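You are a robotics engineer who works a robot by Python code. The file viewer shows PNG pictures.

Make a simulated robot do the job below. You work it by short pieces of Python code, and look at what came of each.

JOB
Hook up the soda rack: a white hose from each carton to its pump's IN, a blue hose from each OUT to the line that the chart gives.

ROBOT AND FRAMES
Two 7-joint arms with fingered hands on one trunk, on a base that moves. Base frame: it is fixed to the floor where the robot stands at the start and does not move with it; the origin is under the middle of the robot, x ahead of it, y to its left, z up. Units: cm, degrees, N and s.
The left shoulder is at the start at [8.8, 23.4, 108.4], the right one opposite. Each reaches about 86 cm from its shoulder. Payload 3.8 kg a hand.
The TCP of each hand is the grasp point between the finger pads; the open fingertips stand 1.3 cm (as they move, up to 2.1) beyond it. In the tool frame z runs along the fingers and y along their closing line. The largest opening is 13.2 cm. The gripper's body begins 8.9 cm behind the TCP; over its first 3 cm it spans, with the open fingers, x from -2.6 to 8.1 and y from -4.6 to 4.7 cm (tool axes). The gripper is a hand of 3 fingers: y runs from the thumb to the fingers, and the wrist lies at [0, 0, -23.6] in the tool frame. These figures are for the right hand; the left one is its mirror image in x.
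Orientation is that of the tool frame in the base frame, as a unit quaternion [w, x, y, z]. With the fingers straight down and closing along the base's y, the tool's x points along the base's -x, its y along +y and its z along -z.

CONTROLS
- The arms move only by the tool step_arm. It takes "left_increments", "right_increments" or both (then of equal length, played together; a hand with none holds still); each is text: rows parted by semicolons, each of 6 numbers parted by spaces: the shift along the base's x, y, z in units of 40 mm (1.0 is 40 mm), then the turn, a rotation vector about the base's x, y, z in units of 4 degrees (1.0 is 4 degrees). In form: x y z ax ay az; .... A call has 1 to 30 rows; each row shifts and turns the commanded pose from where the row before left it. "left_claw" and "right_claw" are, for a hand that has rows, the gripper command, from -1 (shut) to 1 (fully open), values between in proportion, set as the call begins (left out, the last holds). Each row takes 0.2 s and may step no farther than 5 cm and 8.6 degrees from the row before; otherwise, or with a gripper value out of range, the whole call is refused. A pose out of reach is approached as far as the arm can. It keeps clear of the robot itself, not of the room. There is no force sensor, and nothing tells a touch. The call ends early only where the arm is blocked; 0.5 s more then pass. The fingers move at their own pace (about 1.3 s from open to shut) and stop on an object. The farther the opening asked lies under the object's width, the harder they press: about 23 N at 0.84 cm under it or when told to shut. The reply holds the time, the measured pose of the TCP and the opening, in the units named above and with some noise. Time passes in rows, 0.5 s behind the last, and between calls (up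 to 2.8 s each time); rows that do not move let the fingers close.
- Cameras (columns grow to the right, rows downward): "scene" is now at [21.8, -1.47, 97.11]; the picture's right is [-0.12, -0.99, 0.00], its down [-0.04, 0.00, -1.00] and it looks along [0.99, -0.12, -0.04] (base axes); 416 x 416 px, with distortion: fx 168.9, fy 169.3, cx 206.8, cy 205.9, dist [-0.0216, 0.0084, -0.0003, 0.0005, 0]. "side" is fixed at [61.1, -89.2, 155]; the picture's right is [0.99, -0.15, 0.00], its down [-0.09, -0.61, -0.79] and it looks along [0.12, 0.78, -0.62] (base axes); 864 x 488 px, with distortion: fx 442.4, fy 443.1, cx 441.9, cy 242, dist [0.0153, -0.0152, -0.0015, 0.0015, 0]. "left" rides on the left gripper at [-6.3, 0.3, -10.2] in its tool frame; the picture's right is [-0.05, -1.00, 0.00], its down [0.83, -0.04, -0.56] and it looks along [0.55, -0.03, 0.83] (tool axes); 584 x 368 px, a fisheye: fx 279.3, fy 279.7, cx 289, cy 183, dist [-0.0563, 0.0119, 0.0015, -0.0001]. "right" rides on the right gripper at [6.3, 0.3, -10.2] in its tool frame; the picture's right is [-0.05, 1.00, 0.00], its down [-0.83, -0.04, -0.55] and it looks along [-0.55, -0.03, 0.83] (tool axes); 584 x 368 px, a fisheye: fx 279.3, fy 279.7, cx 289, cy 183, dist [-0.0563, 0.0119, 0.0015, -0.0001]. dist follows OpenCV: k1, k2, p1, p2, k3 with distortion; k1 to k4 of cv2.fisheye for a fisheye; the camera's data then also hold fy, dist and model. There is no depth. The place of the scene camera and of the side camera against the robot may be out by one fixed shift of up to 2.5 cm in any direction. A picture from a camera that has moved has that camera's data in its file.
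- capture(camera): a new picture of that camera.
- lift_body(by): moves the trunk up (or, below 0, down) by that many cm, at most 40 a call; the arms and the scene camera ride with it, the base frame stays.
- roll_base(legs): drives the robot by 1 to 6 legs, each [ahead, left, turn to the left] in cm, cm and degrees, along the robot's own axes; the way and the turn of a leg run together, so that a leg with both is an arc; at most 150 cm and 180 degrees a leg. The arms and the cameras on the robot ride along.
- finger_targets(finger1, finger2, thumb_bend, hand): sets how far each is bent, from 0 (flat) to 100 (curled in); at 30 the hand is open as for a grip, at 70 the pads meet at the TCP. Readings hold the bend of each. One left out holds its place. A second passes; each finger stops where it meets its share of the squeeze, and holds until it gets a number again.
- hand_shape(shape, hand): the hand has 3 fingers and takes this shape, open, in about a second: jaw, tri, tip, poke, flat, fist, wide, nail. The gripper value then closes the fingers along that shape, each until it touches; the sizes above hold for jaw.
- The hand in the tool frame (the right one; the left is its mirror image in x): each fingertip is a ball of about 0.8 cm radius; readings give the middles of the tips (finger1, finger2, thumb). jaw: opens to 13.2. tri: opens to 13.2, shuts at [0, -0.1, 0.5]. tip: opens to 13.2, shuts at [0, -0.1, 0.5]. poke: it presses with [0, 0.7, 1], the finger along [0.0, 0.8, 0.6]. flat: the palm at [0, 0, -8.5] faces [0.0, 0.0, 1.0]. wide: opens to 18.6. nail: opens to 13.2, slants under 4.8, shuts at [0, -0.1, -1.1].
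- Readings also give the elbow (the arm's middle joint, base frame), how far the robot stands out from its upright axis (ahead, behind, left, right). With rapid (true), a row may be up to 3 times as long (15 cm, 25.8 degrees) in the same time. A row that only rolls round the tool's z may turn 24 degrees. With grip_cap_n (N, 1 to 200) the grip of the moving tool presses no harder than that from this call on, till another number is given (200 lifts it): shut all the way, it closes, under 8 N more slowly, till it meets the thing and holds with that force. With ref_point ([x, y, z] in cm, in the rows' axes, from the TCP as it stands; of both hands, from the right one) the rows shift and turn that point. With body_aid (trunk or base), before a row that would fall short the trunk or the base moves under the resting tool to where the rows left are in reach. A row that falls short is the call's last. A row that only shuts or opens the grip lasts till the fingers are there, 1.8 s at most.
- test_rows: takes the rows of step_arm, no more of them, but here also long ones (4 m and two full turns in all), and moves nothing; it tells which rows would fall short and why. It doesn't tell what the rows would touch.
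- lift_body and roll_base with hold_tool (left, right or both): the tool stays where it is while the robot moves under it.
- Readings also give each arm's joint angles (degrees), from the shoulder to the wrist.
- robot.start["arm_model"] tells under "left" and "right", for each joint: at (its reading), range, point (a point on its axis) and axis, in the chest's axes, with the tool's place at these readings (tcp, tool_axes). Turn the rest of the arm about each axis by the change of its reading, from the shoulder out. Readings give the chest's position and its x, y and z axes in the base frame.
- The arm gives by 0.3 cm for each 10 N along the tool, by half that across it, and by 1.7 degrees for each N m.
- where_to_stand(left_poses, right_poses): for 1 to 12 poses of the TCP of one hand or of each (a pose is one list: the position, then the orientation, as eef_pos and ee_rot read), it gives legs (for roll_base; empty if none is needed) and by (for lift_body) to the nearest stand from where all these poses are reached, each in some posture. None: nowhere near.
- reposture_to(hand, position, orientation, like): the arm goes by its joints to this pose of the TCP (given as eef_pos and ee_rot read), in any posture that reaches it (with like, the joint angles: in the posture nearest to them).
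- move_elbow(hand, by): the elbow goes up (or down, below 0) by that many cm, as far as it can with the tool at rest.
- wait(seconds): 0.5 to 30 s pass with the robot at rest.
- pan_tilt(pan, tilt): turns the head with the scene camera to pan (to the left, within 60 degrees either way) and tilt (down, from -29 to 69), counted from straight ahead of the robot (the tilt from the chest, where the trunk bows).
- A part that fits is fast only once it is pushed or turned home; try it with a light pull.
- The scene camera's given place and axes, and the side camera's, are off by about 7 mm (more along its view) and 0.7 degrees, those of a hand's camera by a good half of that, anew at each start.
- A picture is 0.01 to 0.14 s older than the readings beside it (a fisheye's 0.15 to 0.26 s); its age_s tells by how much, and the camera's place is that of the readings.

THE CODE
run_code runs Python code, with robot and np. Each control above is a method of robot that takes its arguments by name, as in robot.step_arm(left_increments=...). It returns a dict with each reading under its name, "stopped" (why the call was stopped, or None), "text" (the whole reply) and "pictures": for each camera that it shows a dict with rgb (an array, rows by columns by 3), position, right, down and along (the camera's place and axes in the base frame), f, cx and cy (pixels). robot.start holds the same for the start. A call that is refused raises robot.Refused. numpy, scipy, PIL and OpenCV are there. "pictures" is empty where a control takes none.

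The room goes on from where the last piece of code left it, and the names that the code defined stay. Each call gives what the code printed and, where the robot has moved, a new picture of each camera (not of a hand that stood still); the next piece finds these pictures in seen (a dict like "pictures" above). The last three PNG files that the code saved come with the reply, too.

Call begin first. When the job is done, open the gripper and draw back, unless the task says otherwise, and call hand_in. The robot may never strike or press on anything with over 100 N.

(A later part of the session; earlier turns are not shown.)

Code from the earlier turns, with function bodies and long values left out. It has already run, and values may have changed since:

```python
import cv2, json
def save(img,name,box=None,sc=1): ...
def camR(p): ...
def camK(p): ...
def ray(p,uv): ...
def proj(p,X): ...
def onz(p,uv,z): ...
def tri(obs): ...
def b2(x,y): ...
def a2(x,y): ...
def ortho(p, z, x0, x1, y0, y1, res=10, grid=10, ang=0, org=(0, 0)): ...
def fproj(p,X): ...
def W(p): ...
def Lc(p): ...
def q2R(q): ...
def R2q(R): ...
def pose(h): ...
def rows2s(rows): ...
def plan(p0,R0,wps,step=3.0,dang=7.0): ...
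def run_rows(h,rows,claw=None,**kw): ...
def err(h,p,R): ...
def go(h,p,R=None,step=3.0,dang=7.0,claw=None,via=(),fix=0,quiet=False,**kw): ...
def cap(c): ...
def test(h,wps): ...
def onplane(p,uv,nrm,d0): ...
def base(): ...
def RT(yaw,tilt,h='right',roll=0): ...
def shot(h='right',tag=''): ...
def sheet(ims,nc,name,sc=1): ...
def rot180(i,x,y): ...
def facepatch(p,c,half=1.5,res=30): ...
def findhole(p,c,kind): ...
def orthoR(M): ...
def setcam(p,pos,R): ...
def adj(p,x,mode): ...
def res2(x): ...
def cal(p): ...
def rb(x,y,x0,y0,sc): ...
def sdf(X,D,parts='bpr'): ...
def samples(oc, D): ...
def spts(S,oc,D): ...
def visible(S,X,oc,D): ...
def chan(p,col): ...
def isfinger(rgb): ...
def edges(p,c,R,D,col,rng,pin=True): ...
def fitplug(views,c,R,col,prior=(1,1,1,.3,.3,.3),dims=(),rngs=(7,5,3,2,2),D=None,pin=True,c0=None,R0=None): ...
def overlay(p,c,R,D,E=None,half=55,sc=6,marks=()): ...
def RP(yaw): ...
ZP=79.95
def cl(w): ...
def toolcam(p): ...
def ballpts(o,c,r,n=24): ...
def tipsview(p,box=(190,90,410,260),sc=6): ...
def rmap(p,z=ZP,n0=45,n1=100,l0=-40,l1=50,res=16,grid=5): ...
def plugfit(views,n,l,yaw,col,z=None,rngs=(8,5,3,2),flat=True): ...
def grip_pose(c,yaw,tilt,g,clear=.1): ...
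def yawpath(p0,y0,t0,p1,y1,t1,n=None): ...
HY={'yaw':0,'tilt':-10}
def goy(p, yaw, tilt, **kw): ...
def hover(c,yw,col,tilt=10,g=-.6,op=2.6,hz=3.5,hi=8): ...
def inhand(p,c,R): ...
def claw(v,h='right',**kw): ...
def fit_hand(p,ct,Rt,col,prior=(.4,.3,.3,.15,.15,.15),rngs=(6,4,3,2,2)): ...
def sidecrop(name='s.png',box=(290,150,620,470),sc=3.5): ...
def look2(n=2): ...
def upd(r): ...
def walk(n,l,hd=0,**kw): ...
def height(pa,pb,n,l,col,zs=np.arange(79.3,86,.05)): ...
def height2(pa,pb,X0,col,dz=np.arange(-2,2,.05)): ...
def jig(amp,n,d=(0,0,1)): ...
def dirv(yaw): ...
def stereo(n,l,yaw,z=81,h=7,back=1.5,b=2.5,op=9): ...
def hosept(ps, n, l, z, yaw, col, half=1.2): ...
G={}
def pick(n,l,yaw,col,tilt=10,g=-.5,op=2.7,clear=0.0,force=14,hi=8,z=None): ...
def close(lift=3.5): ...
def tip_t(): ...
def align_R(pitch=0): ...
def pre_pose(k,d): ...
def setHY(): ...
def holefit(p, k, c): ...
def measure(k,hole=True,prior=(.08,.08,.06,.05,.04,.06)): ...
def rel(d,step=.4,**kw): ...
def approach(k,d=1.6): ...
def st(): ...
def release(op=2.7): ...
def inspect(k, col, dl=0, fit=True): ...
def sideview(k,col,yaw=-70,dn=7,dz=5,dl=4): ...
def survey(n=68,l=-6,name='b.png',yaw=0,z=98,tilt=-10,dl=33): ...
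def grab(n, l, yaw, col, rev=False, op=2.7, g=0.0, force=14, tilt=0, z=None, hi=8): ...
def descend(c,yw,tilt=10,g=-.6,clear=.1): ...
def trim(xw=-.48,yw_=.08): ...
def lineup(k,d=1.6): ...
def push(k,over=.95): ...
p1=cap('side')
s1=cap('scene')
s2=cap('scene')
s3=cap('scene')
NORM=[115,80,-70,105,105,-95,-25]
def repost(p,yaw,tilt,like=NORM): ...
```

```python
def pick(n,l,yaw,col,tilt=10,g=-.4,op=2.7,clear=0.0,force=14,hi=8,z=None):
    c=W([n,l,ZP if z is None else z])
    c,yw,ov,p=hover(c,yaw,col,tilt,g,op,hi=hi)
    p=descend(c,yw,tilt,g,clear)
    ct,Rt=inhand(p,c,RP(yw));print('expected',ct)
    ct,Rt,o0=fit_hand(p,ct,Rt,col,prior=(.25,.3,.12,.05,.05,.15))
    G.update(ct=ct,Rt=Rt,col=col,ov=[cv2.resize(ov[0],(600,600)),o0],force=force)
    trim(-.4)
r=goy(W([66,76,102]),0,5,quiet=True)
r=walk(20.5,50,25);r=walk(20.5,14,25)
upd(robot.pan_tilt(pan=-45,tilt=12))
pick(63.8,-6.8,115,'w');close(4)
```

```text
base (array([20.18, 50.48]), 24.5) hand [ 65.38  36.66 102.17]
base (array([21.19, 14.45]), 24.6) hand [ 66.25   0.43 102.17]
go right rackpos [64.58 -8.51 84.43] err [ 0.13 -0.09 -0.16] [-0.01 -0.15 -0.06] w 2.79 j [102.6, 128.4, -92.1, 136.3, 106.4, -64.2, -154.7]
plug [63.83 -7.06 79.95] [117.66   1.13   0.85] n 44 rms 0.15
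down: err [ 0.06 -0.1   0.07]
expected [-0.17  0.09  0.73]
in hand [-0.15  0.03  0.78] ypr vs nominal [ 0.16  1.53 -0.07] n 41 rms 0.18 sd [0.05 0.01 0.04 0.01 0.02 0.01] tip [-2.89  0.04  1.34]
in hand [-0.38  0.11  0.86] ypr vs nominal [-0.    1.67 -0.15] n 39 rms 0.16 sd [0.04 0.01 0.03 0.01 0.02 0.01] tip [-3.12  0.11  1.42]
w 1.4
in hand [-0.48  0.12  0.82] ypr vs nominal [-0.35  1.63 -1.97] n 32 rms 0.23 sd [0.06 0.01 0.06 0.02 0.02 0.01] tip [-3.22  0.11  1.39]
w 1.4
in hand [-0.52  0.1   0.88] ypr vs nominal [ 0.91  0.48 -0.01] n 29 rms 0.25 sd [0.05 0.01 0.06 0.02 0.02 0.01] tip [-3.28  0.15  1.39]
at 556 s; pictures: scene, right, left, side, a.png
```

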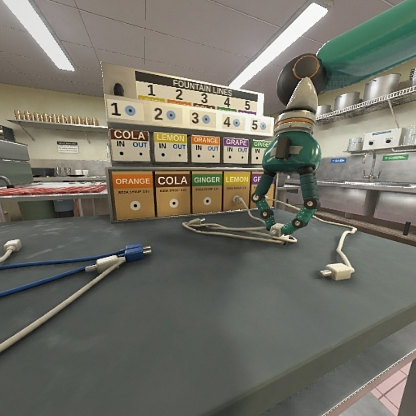

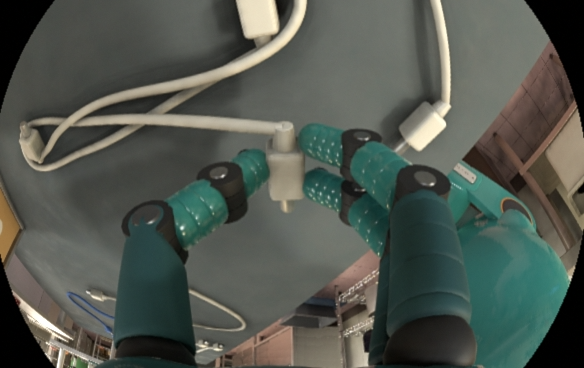

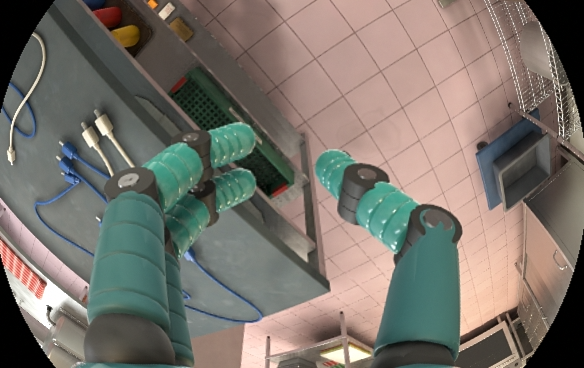

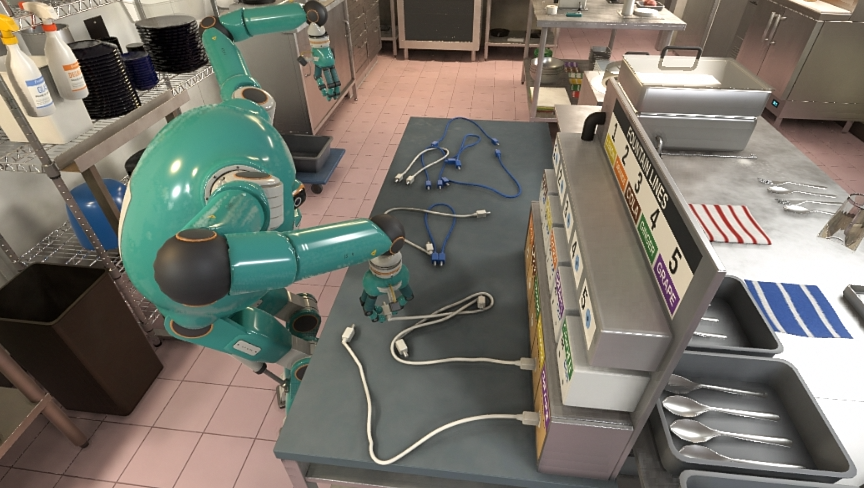

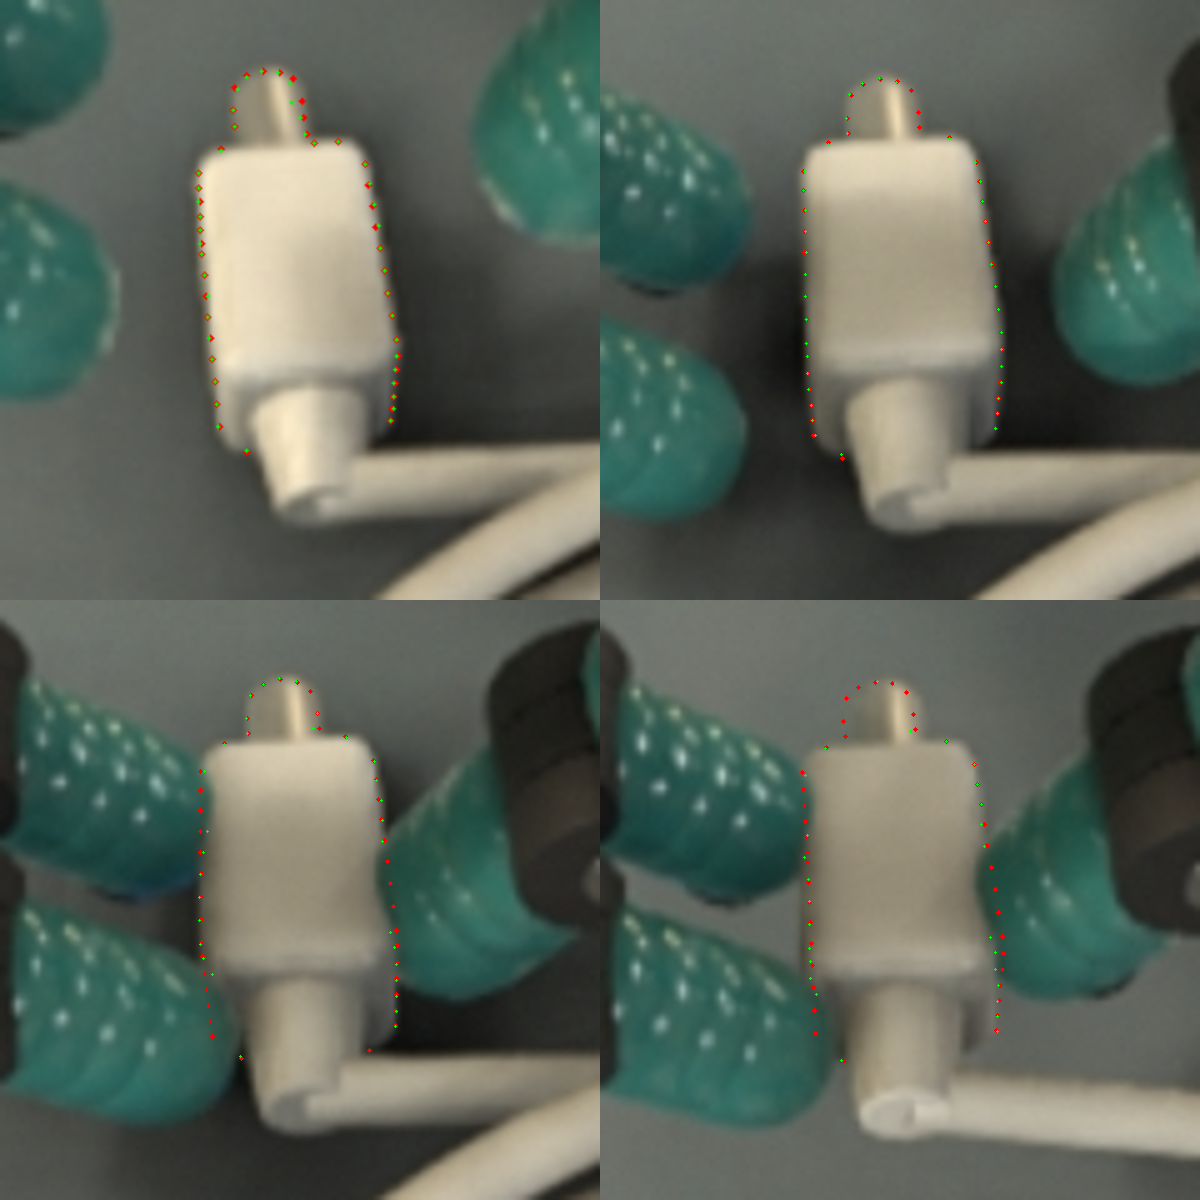

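```python
ims=[]
r=goy(W([60,10,92]),100,10,step=1.2);ims.append(cap('side'))
r=goy(W([66,16,108]),70,20,step=1.2);ims.append(cap('side'))
r=goy(W([70,16,122]),40,45,step=1.2);ims.append(cap('side'))
sheet([p['rgb'][150:480,300:570] for p in ims],3,'a.png',2.2)
```

```text
go right rackpos [60.11 10.22 92.13] err [-0.17 -0.18 -0.13] [ 0.2   0.5  -0.26] w 1.32 j [82.6, 87.2, -33.0, 143.0, 106.4, -88.9, -86.6]
go right rackpos [ 65.96  16.15 107.85] err [-0.   -0.15  0.15] [-0.22  0.02  0.12] w 1.32 j [107.3, 78.5, -31.9, 123.0, 111.2, -101.1, -58.0]
go right rackpos [ 70.11  15.87 122.17] err [-0.07  0.15 -0.17] [-0.07  0.07 -0.23] w 1.3 j [126.8, 81.5, -34.3, 119.6, 97.2, -103.2, -33.8]
at 567 s; pictures: scene, right, side, a.png
```

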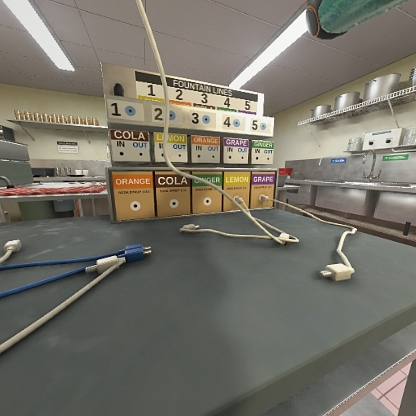

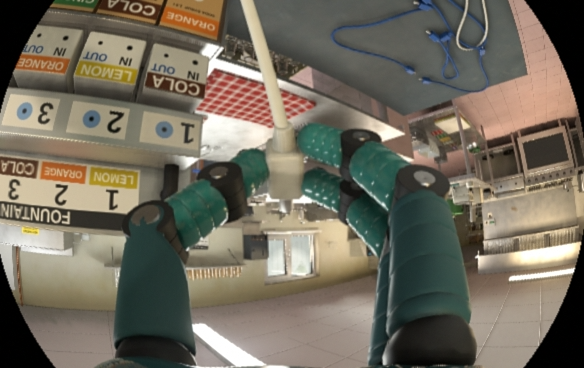

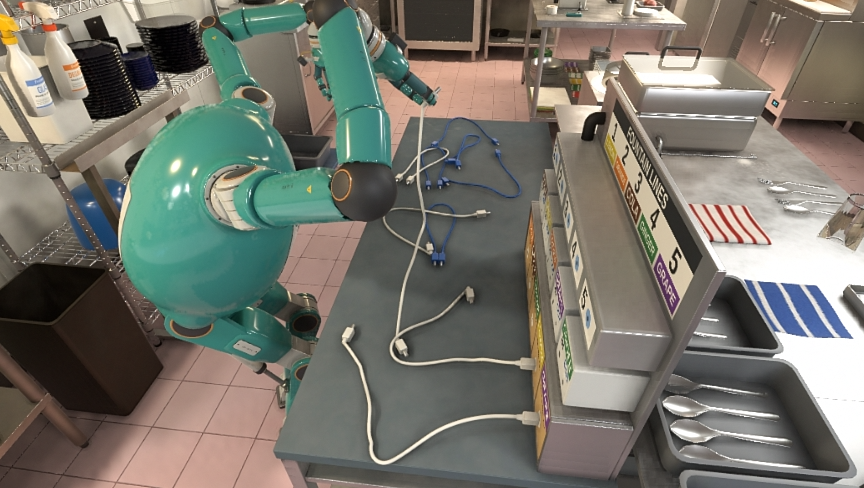

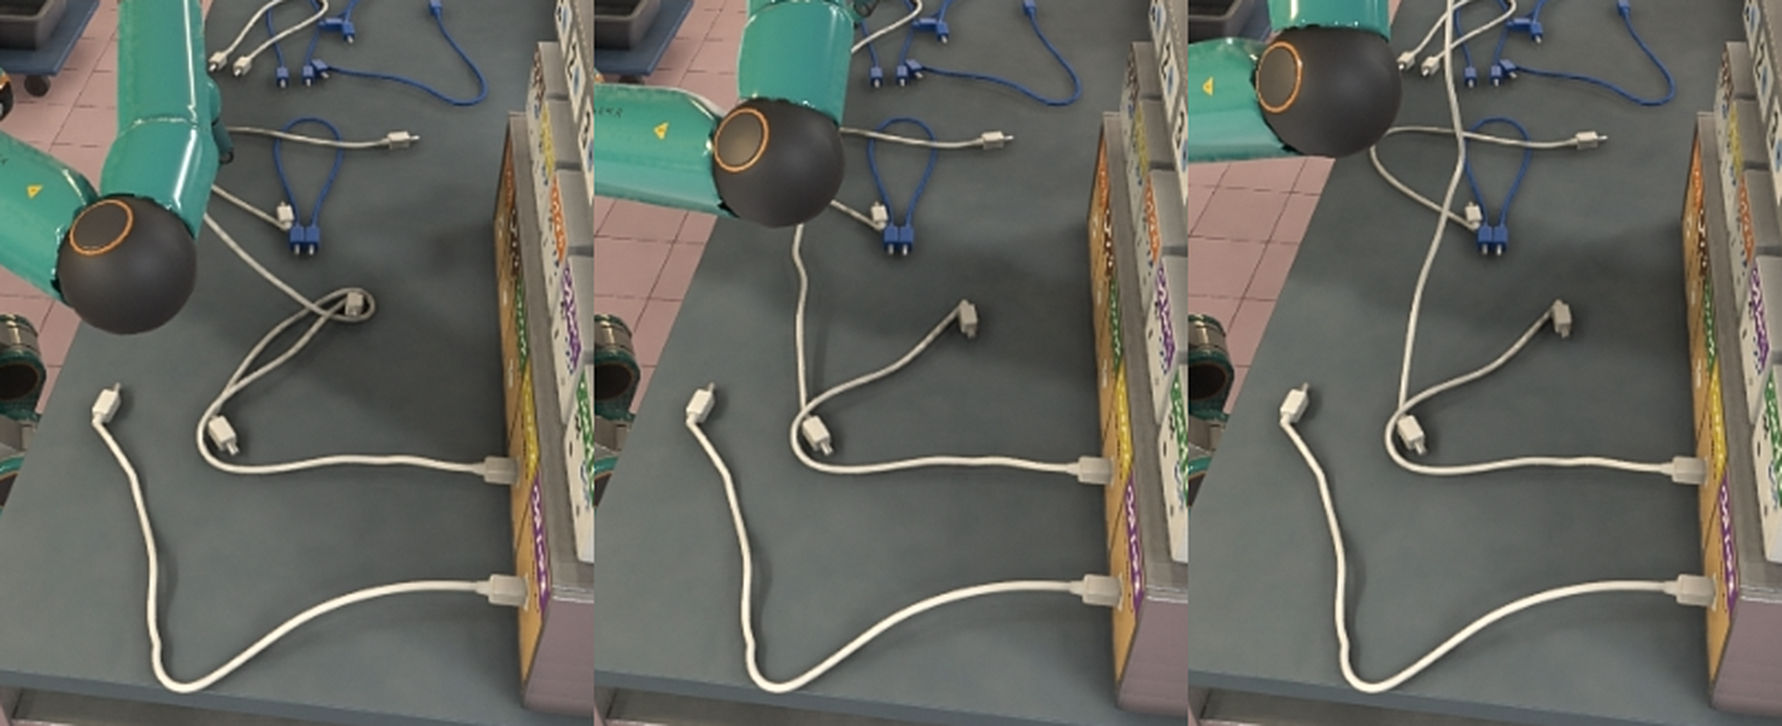

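```python
ims=[]
r=goy(W([70,20,128]),30,55,step=.8);ims.append(cap('side'))
r=goy(W([68,18,137]),20,70,step=.8);ims.append(cap('side'))
r=goy(W([66,8,139]),10,75,step=1);upd(robot.wait(seconds=3));ims.append(cap('side'))
sheet([p['rgb'][150:480,300:570] for p in ims],3,'a.png',2.2)
```

```text
go right rackpos [ 69.89  20.1  127.86] err [ 0.08 -0.13  0.14] [ 0.05 -0.05 -0.23] w 1.3 j [144.4, 73.1, -49.9, 115.8, 86.3, -105.2, -21.9]
go right rackpos [ 68.12  17.91 136.87] err [-0.1   0.12  0.13] [-0.12  0.27  0.46] w 1.31 j [156.6, 68.9, -53.1, 113.3, 74.6, -114.3, -18.5]
!! right hand out of reach, approached as far as the arm can: row 9 (row 9: joint 1, 6 at its end (1 is at the shoulder); short by 0.9 cm and 1.0 degrees)
go right rackpos [ 66.51  10.69 138.47] err [-1.17 -2.47  0.53] [-0.26 -1.41 -3.12] w 1.31 j [169.7, 78.5, -63.5, 117.9, 79.8, -115.2, -17.3]
at 577 s; pictures: scene, right, side, a.png
```

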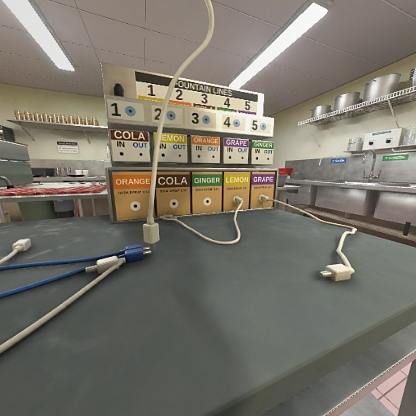

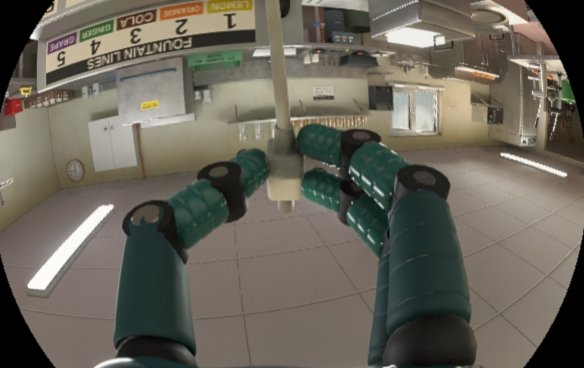

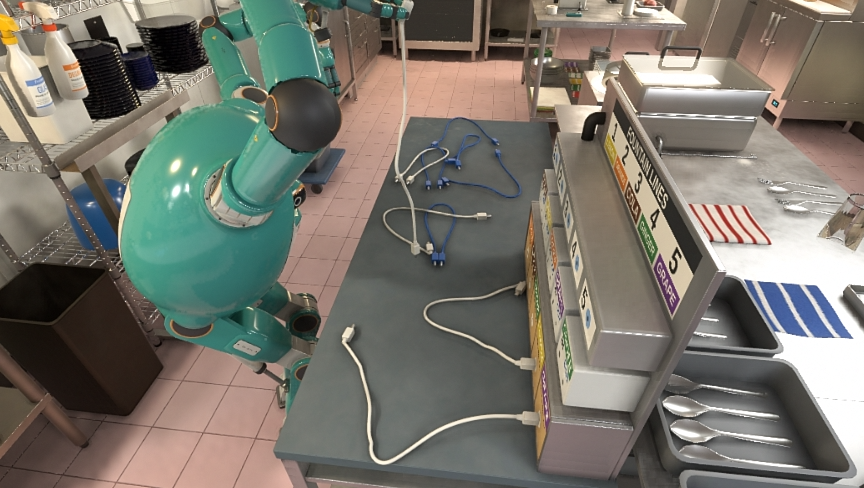

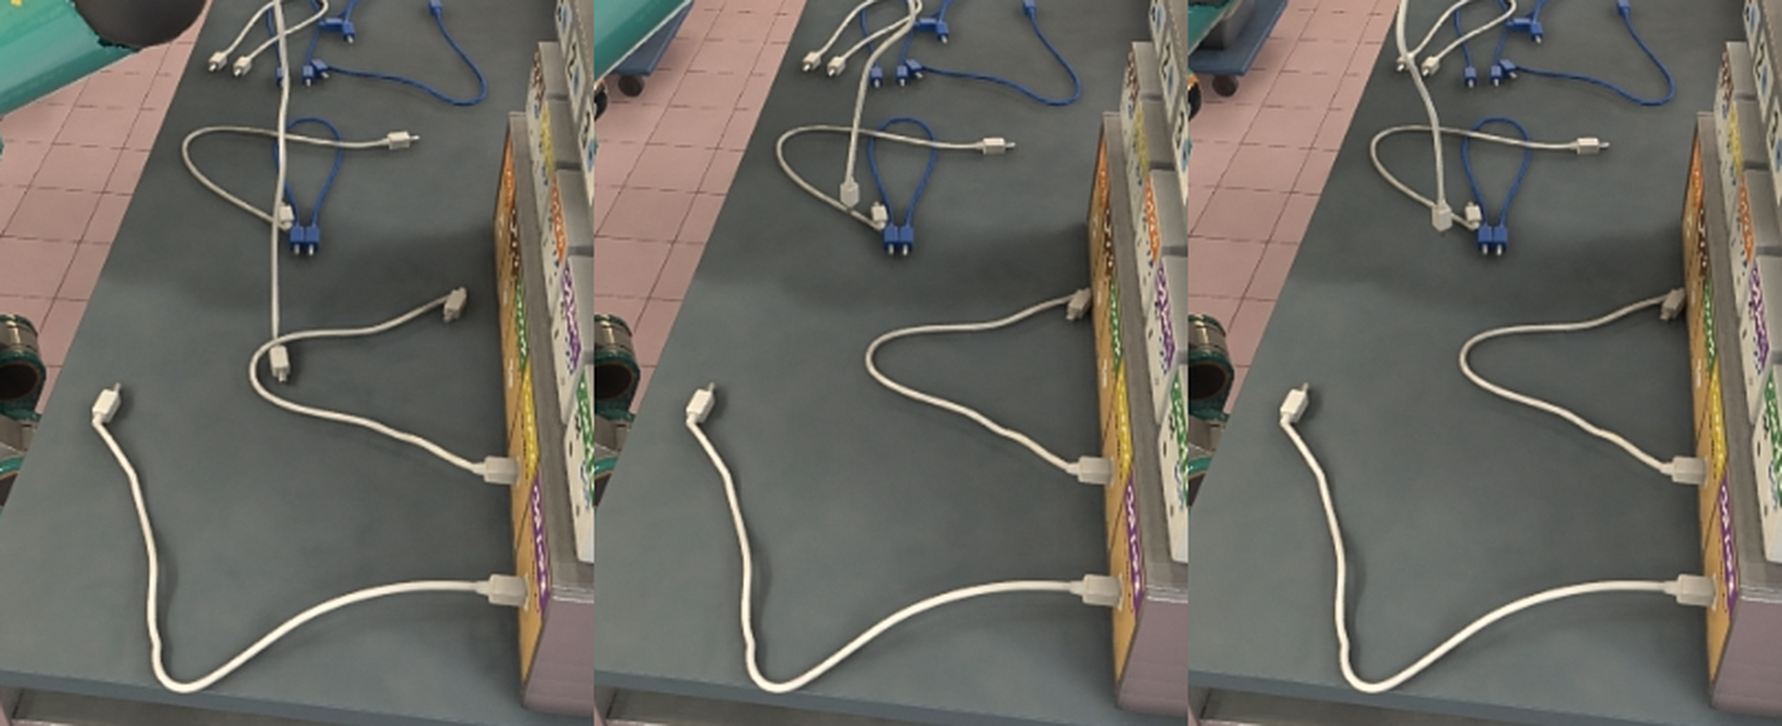

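```python
setHY()
r=goy(W([67,10,131]),10,65,step=1,quiet=True)
r=goy(W([76,3,110]),5,35,step=1.5,quiet=True)
r=goy(W([85,-5,89]),0,10,step=1.5)
p=shot();G['ct'],G['Rt'],o=fit_hand(p,G['ct'],G['Rt'],'w',prior=(.2,.15,.15,.1,.08,.12),rngs=(7,5,3,2,2))
k='c3';e=lineup(k)
sheet([cv2.resize(o,(800,800)),G['im']],2,'b.png')
```

```text
go right rackpos [84.84 -5.23 88.98] err [0.21 0.18 0.02] [ 0.31 -0.33 -0.26] w 1.19 j [111.0, 102.1, -87.6, 105.7, 94.9, -75.2, -36.9]
in hand [-0.67  0.09  0.89] ypr vs nominal [-6.99 -1.92  1.39] n 30 rms 0.29 sd [0.06 0.01 0.08 0.02 0.03 0.01] tip [-3.43 -0.26  1.28]
in hand [-0.67  0.08  0.9 ] ypr vs nominal [-7.36 -1.05 -0.4 ] n 36 rms 0.28 sd [0.04 0.01 0.04 0.02 0.02 0.01] tip [-3.41 -0.28  1.33]
go right rackpos [89.63 -6.05 84.78] err [-0.17 -0.02 -0.17] [-0.28  0.02 -0.01] w 1.24 j [105.0, 96.1, -88.4, 92.6, 97.1, -68.8, -52.5]
in hand [-0.68  0.09  0.9 ] ypr vs nominal [-7.13 -1.61 -0.79] n 27 rms 0.35 sd [0.02 0.01 0.02 0.01 0.01 0.01] tip [-3.43 -0.26  1.31]
hole seen off by [ 0.    0.09 -0.02] r 0.46 rms 0.009 n 24
tip - hole [-1.49  0.02  0.2 ] axis yaw 0.2 pitch 0.7 w 1.24
in hand [-0.68  0.1   0.9 ] ypr vs nominal [-6.69 -1.94 -1.02] n 28 rms 0.31 sd [0.02 0.01 0.02 0.01 0.01 0.01] tip [-3.44 -0.23  1.29]
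hole seen off by [ 0.   -0.07 -0.09] r 0.46 rms 0.012 n 24
tip - hole [-1.43  0.09  0.09] axis yaw 0.6 pitch 0.9 w 1.24
in hand [-0.68  0.1   0.9 ] ypr vs nominal [-6.58 -2.35 -1.09] n 25 rms 0.30 sd [0.02 0.01 0.02 0.01 0.01 0.01] tip [-3.44 -0.22  1.27]
hole seen off by [ 0.   -0.07 -0.04] r 0.46 rms 0.010 n 24
tip - hole [-1.34 -0.02 -0.02] axis yaw 0.7 pitch 1.3 w 1.24
at 596 s; pictures: scene, right, side, b.png
```

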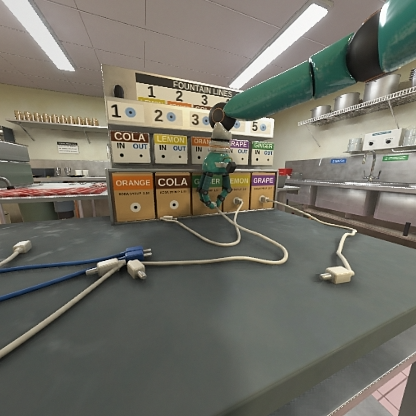

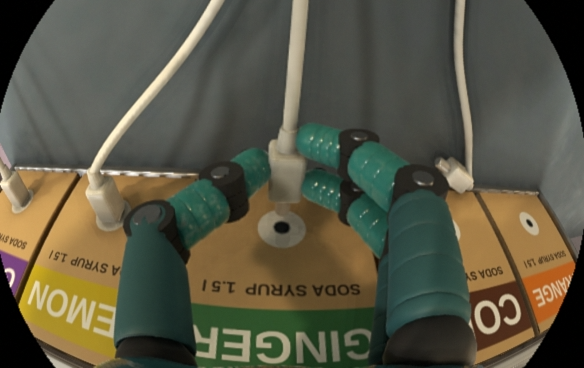

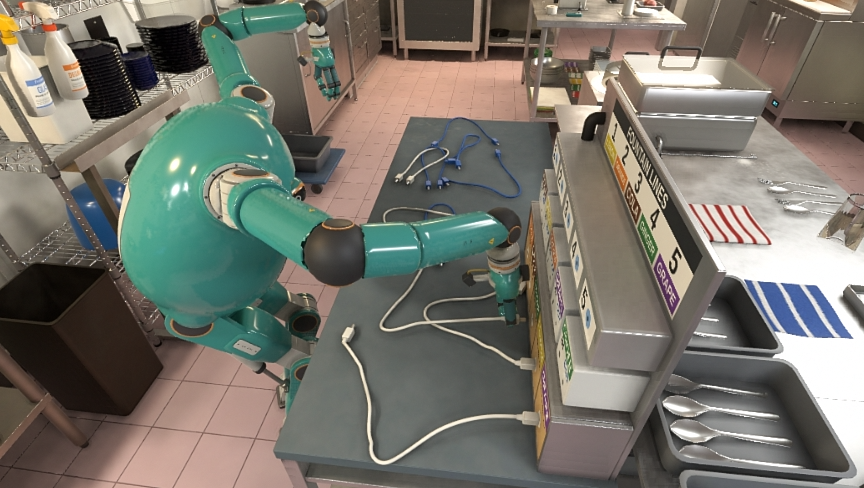

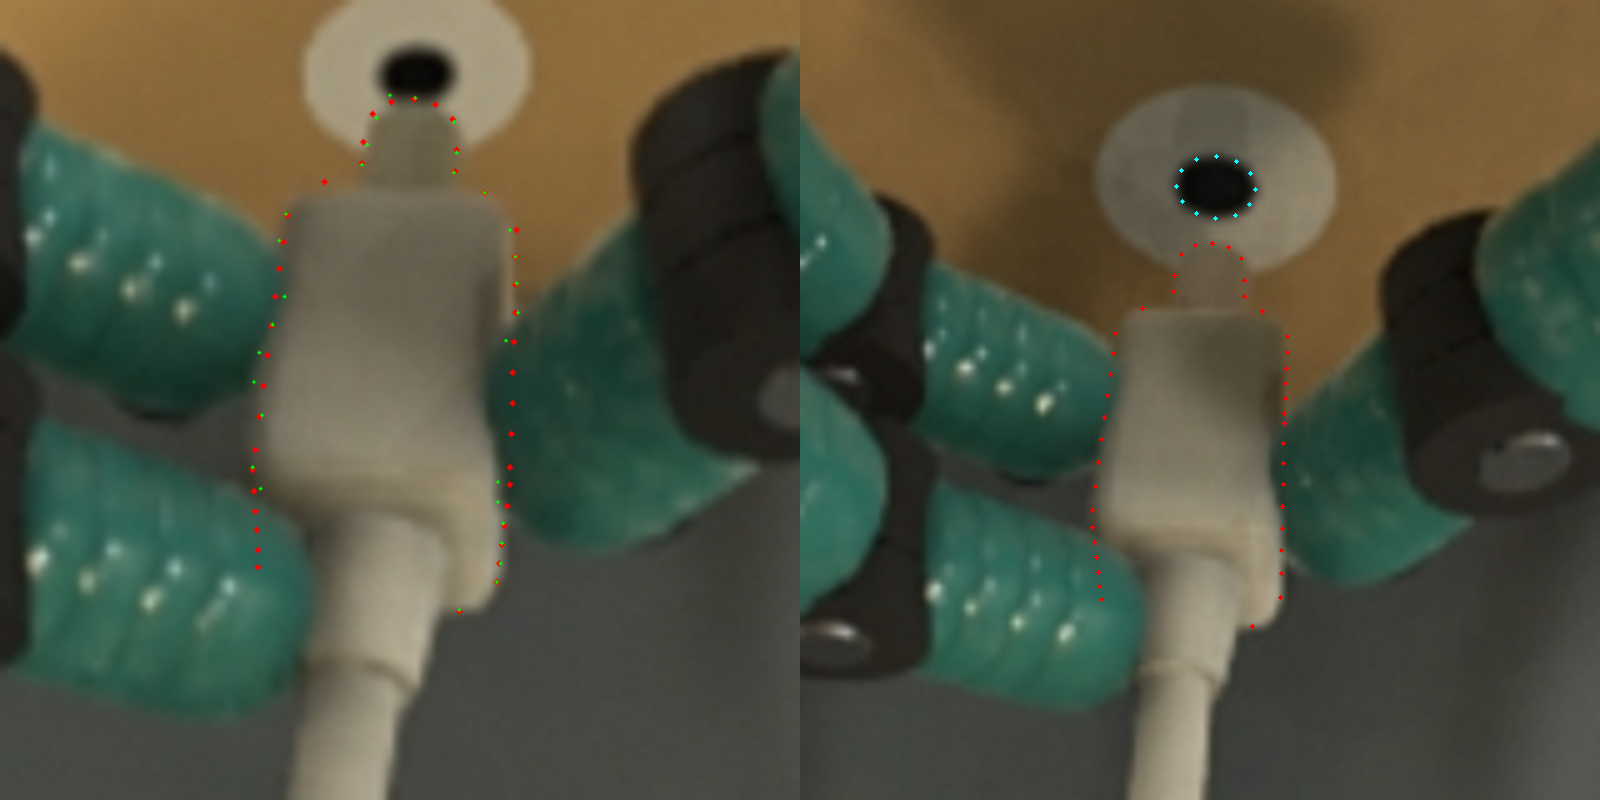

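```python
ok=push(k)
if ok:
    release();o=sideview(k,'w',dl=7);save(o,'a.png');pa=survey(69,2)
```

```text
in hand [-0.67  0.14  0.91] ypr vs nominal [-6.29 -2.35 -1.21] n 21 rms 0.35 sd [0.03 0.01 0.02 0.02 0.02 0.01] tip [-3.43 -0.17  1.27]
tip - hole [0.82 0.14 0.02] axis yaw 1.1 pitch 1.2 w 1.23
tcp [92.67 -6.23 84.58] tilt 8.15 cam [84.98 -6.98 93.85] w 1.24
in hand [-0.61  0.15  0.9 ] ypr vs nominal [-7.52 -2.25 -1.53] n 19 rms 0.24 sd [0.03 0.01 0.02 0.02 0.02 0.01] tip [-3.36 -0.22  1.27]
tip - hole [ 1.51 -0.08  0.  ] axis yaw 0.3 pitch 0.4 w 1.24
tcp [92.56 -6.03 84.53] tilt 9.3 cam [84.54 -6.84 93.56] w 1.23
in hand [-0.7   0.12  0.91] ypr vs nominal [-7.58 -1.96 -2.18] n 22 rms 0.32 sd [0.04 0.01 0.02 0.02 0.02 0.01] tip [-3.45 -0.25  1.3 ]
tip - hole [ 1.35  0.01 -0.06] axis yaw -0.1 pitch 1.4 w 1.2
tcp [92.59 -6.23 84.57] tilt 8.39 cam [85.04 -7.1  93.76] w 1.15
depth in / home / pulled 0.82 1.51 1.35
seat c3 gap 0.02 [-1.4  -0.03  0.03] [ 0.25  0.67 -1.7 ] n 26 rms 0.31
at 617 s; pictures: scene, right, side, c.png, a.png, b.png
```

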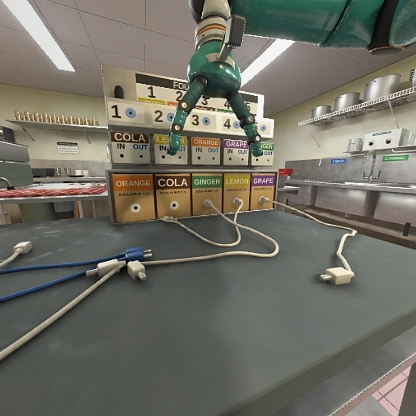

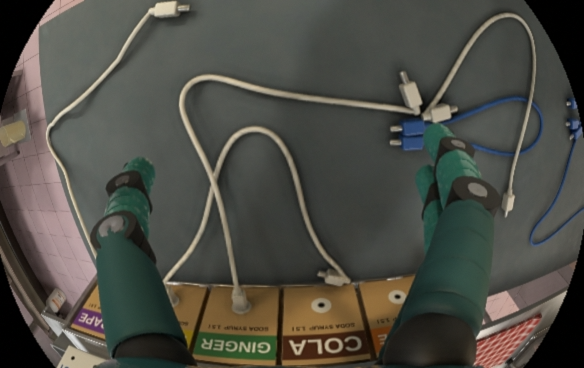

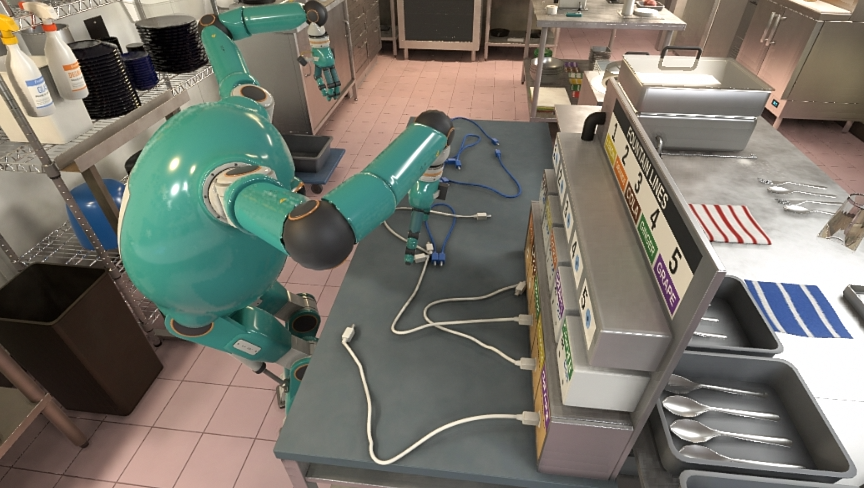

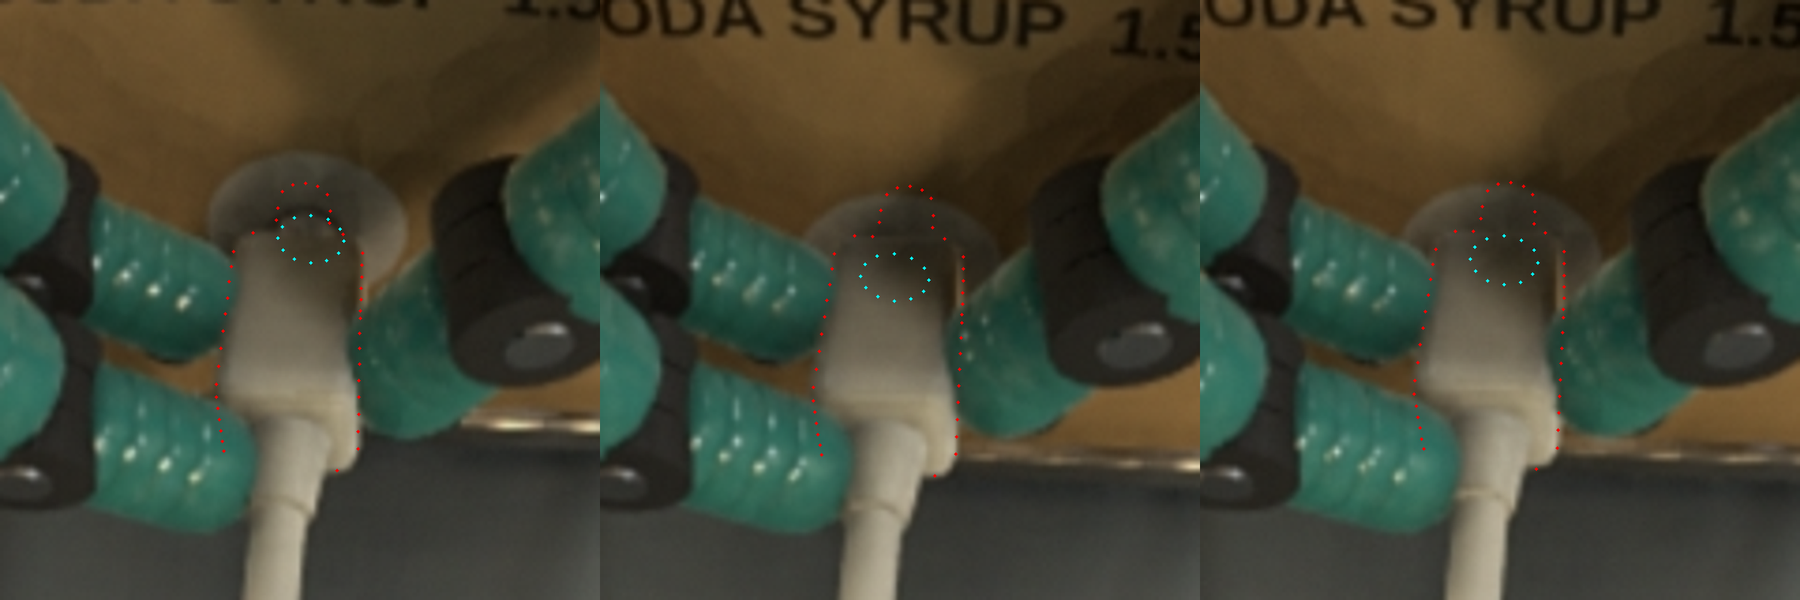

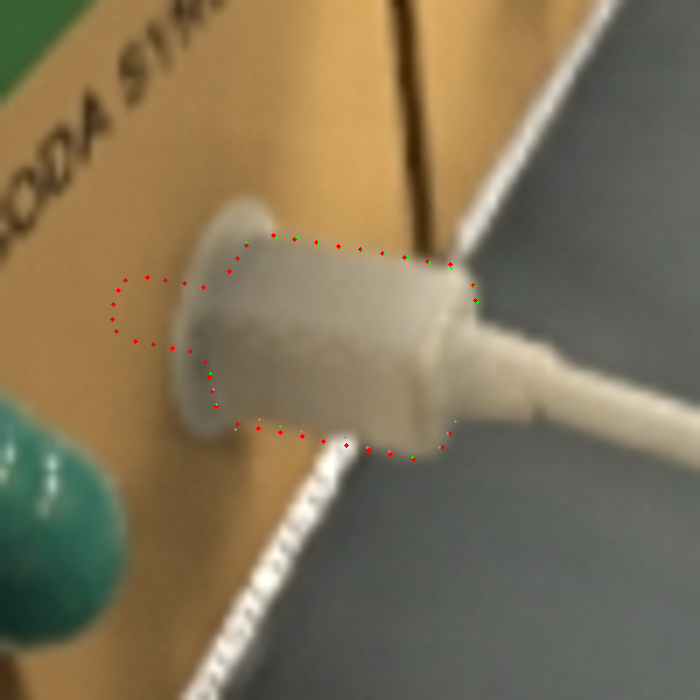

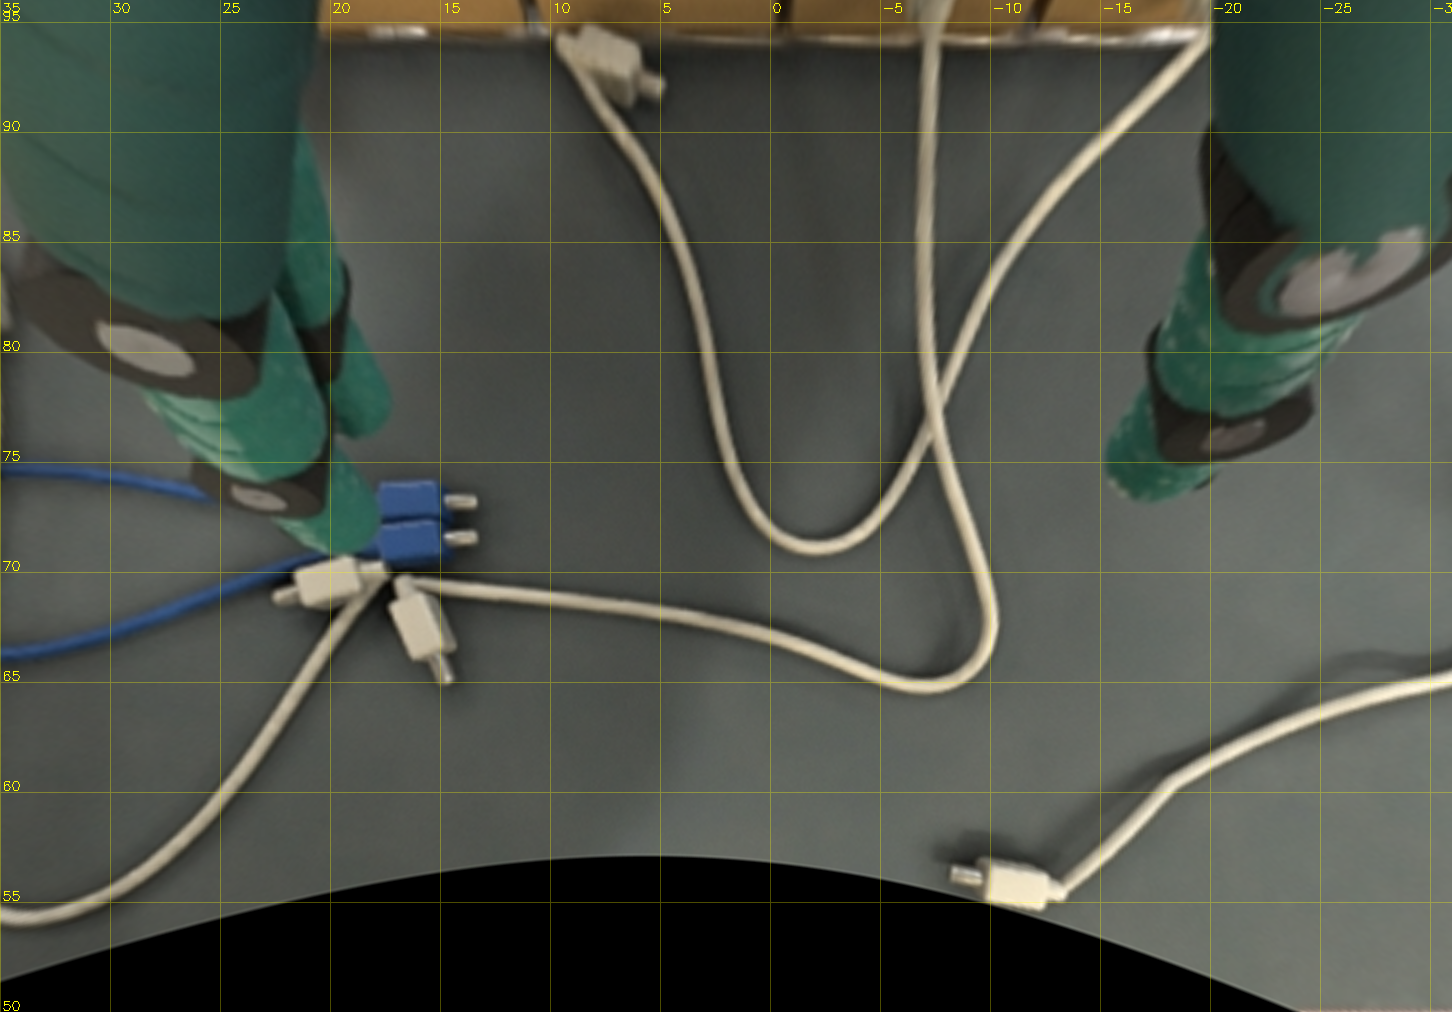

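```python
r=walk(20.5,19,20)
gp,gR=grip_pose(W([55.8,-11,ZP]),85,10,-.4,0)
print(test('right',yawpath(pose('right')[0],HY['yaw'],HY['tilt'],gp+[0,0,8],85,10)+[(gp,gR)]+yawpath(gp+[0,0,5],85,10,W([94,-14.6,99.3]),8,10))['text'])
```

```text
base (array([20.56, 19.07]), 20.2) hand [67.14  2.86 98.02]
right hand would fall short: row 3, 4 (row 3: joint 2, 4 at its end (1 is at the shoulder); short by 6.0 cm and 26.0 degrees; another posture of the arm reaches the last pose; with body_aid the robot looks for a place from which the rows are in reach)
right fingertips at the last pose, as now bent (base frame): [[87.1, -30.5, 98.7], [89.4, -30.8, 99.1], [86.5, -45.4, 98.9]]
at 618 s; pictures: scene, right, left, side
```

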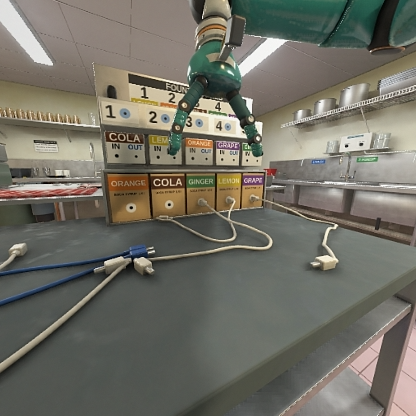

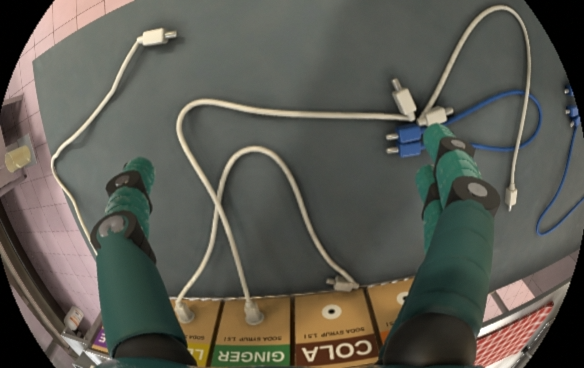

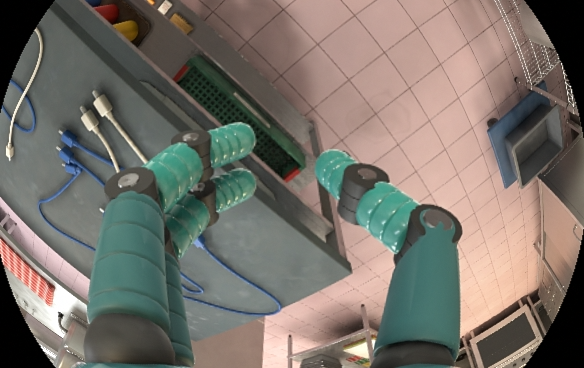

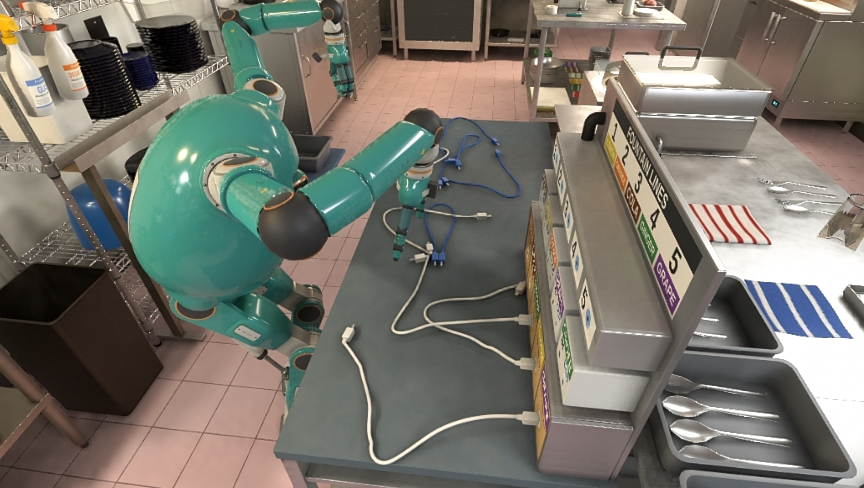

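```python
r=walk(13,6,15)
print(test('right',yawpath(pose('right')[0],HY['yaw'],HY['tilt'],gp+[0,0,8],85,10)+[(gp,gR)])['text'])
pick(55.8,-11,85,'w');close(4)
```

```text
base (array([12.72,  5.97]), 14.899999999999999) hand [ 57.84 -14.47  98.06]
every row is in reach
right fingertips at the last pose, as now bent (base frame): [[43.8, -23.9, 80.0], [44.6, -21.7, 80.4], [58.2, -27.8, 80.3]]
go right rackpos [ 55.75 -13.01  84.26] err [-0.01  0.02  0.01] [-0.02  0.09 -0.17] w 2.73 j [94.9, 106.8, -76.0, 137.1, 97.5, -63.5, -108.0]
plug [ 55.95 -10.86  79.96] [80.52  1.2  -0.41] n 42 rms 0.17
down: err [-0.03 -0.04  0.01]
expected [-0.36  0.06  0.8 ]
in hand [-0.31  0.29  0.8 ] ypr vs nominal [-0.03  1.69  0.15] n 41 rms 0.14 sd [0.04 0.01 0.04 0.01 0.02 0.  ] tip [-3.05  0.29  1.36]
in hand [-0.45  0.09  0.82] ypr vs nominal [-0.27  1.92 -0.14] n 42 rms 0.13 sd [0.04 0.01 0.03 0.01 0.02 0.  ] tip [-3.19  0.08  1.4 ]
w 1.32
in hand [-0.51  0.15  0.82] ypr vs nominal [-2.83  1.31 -1.78] n 33 rms 0.19 sd [0.05 0.01 0.06 0.02 0.02 0.01] tip [-3.25  0.01  1.37]
w 1.26
in hand [-0.55  0.13  0.9 ] ypr vs nominal [-2.22  0.8  -0.86] n 37 rms 0.28 sd [0.05 0.01 0.05 0.02 0.02 0.01] tip [-3.3   0.02  1.42]
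at 634 s; pictures: scene, right, left, side, a.png
```

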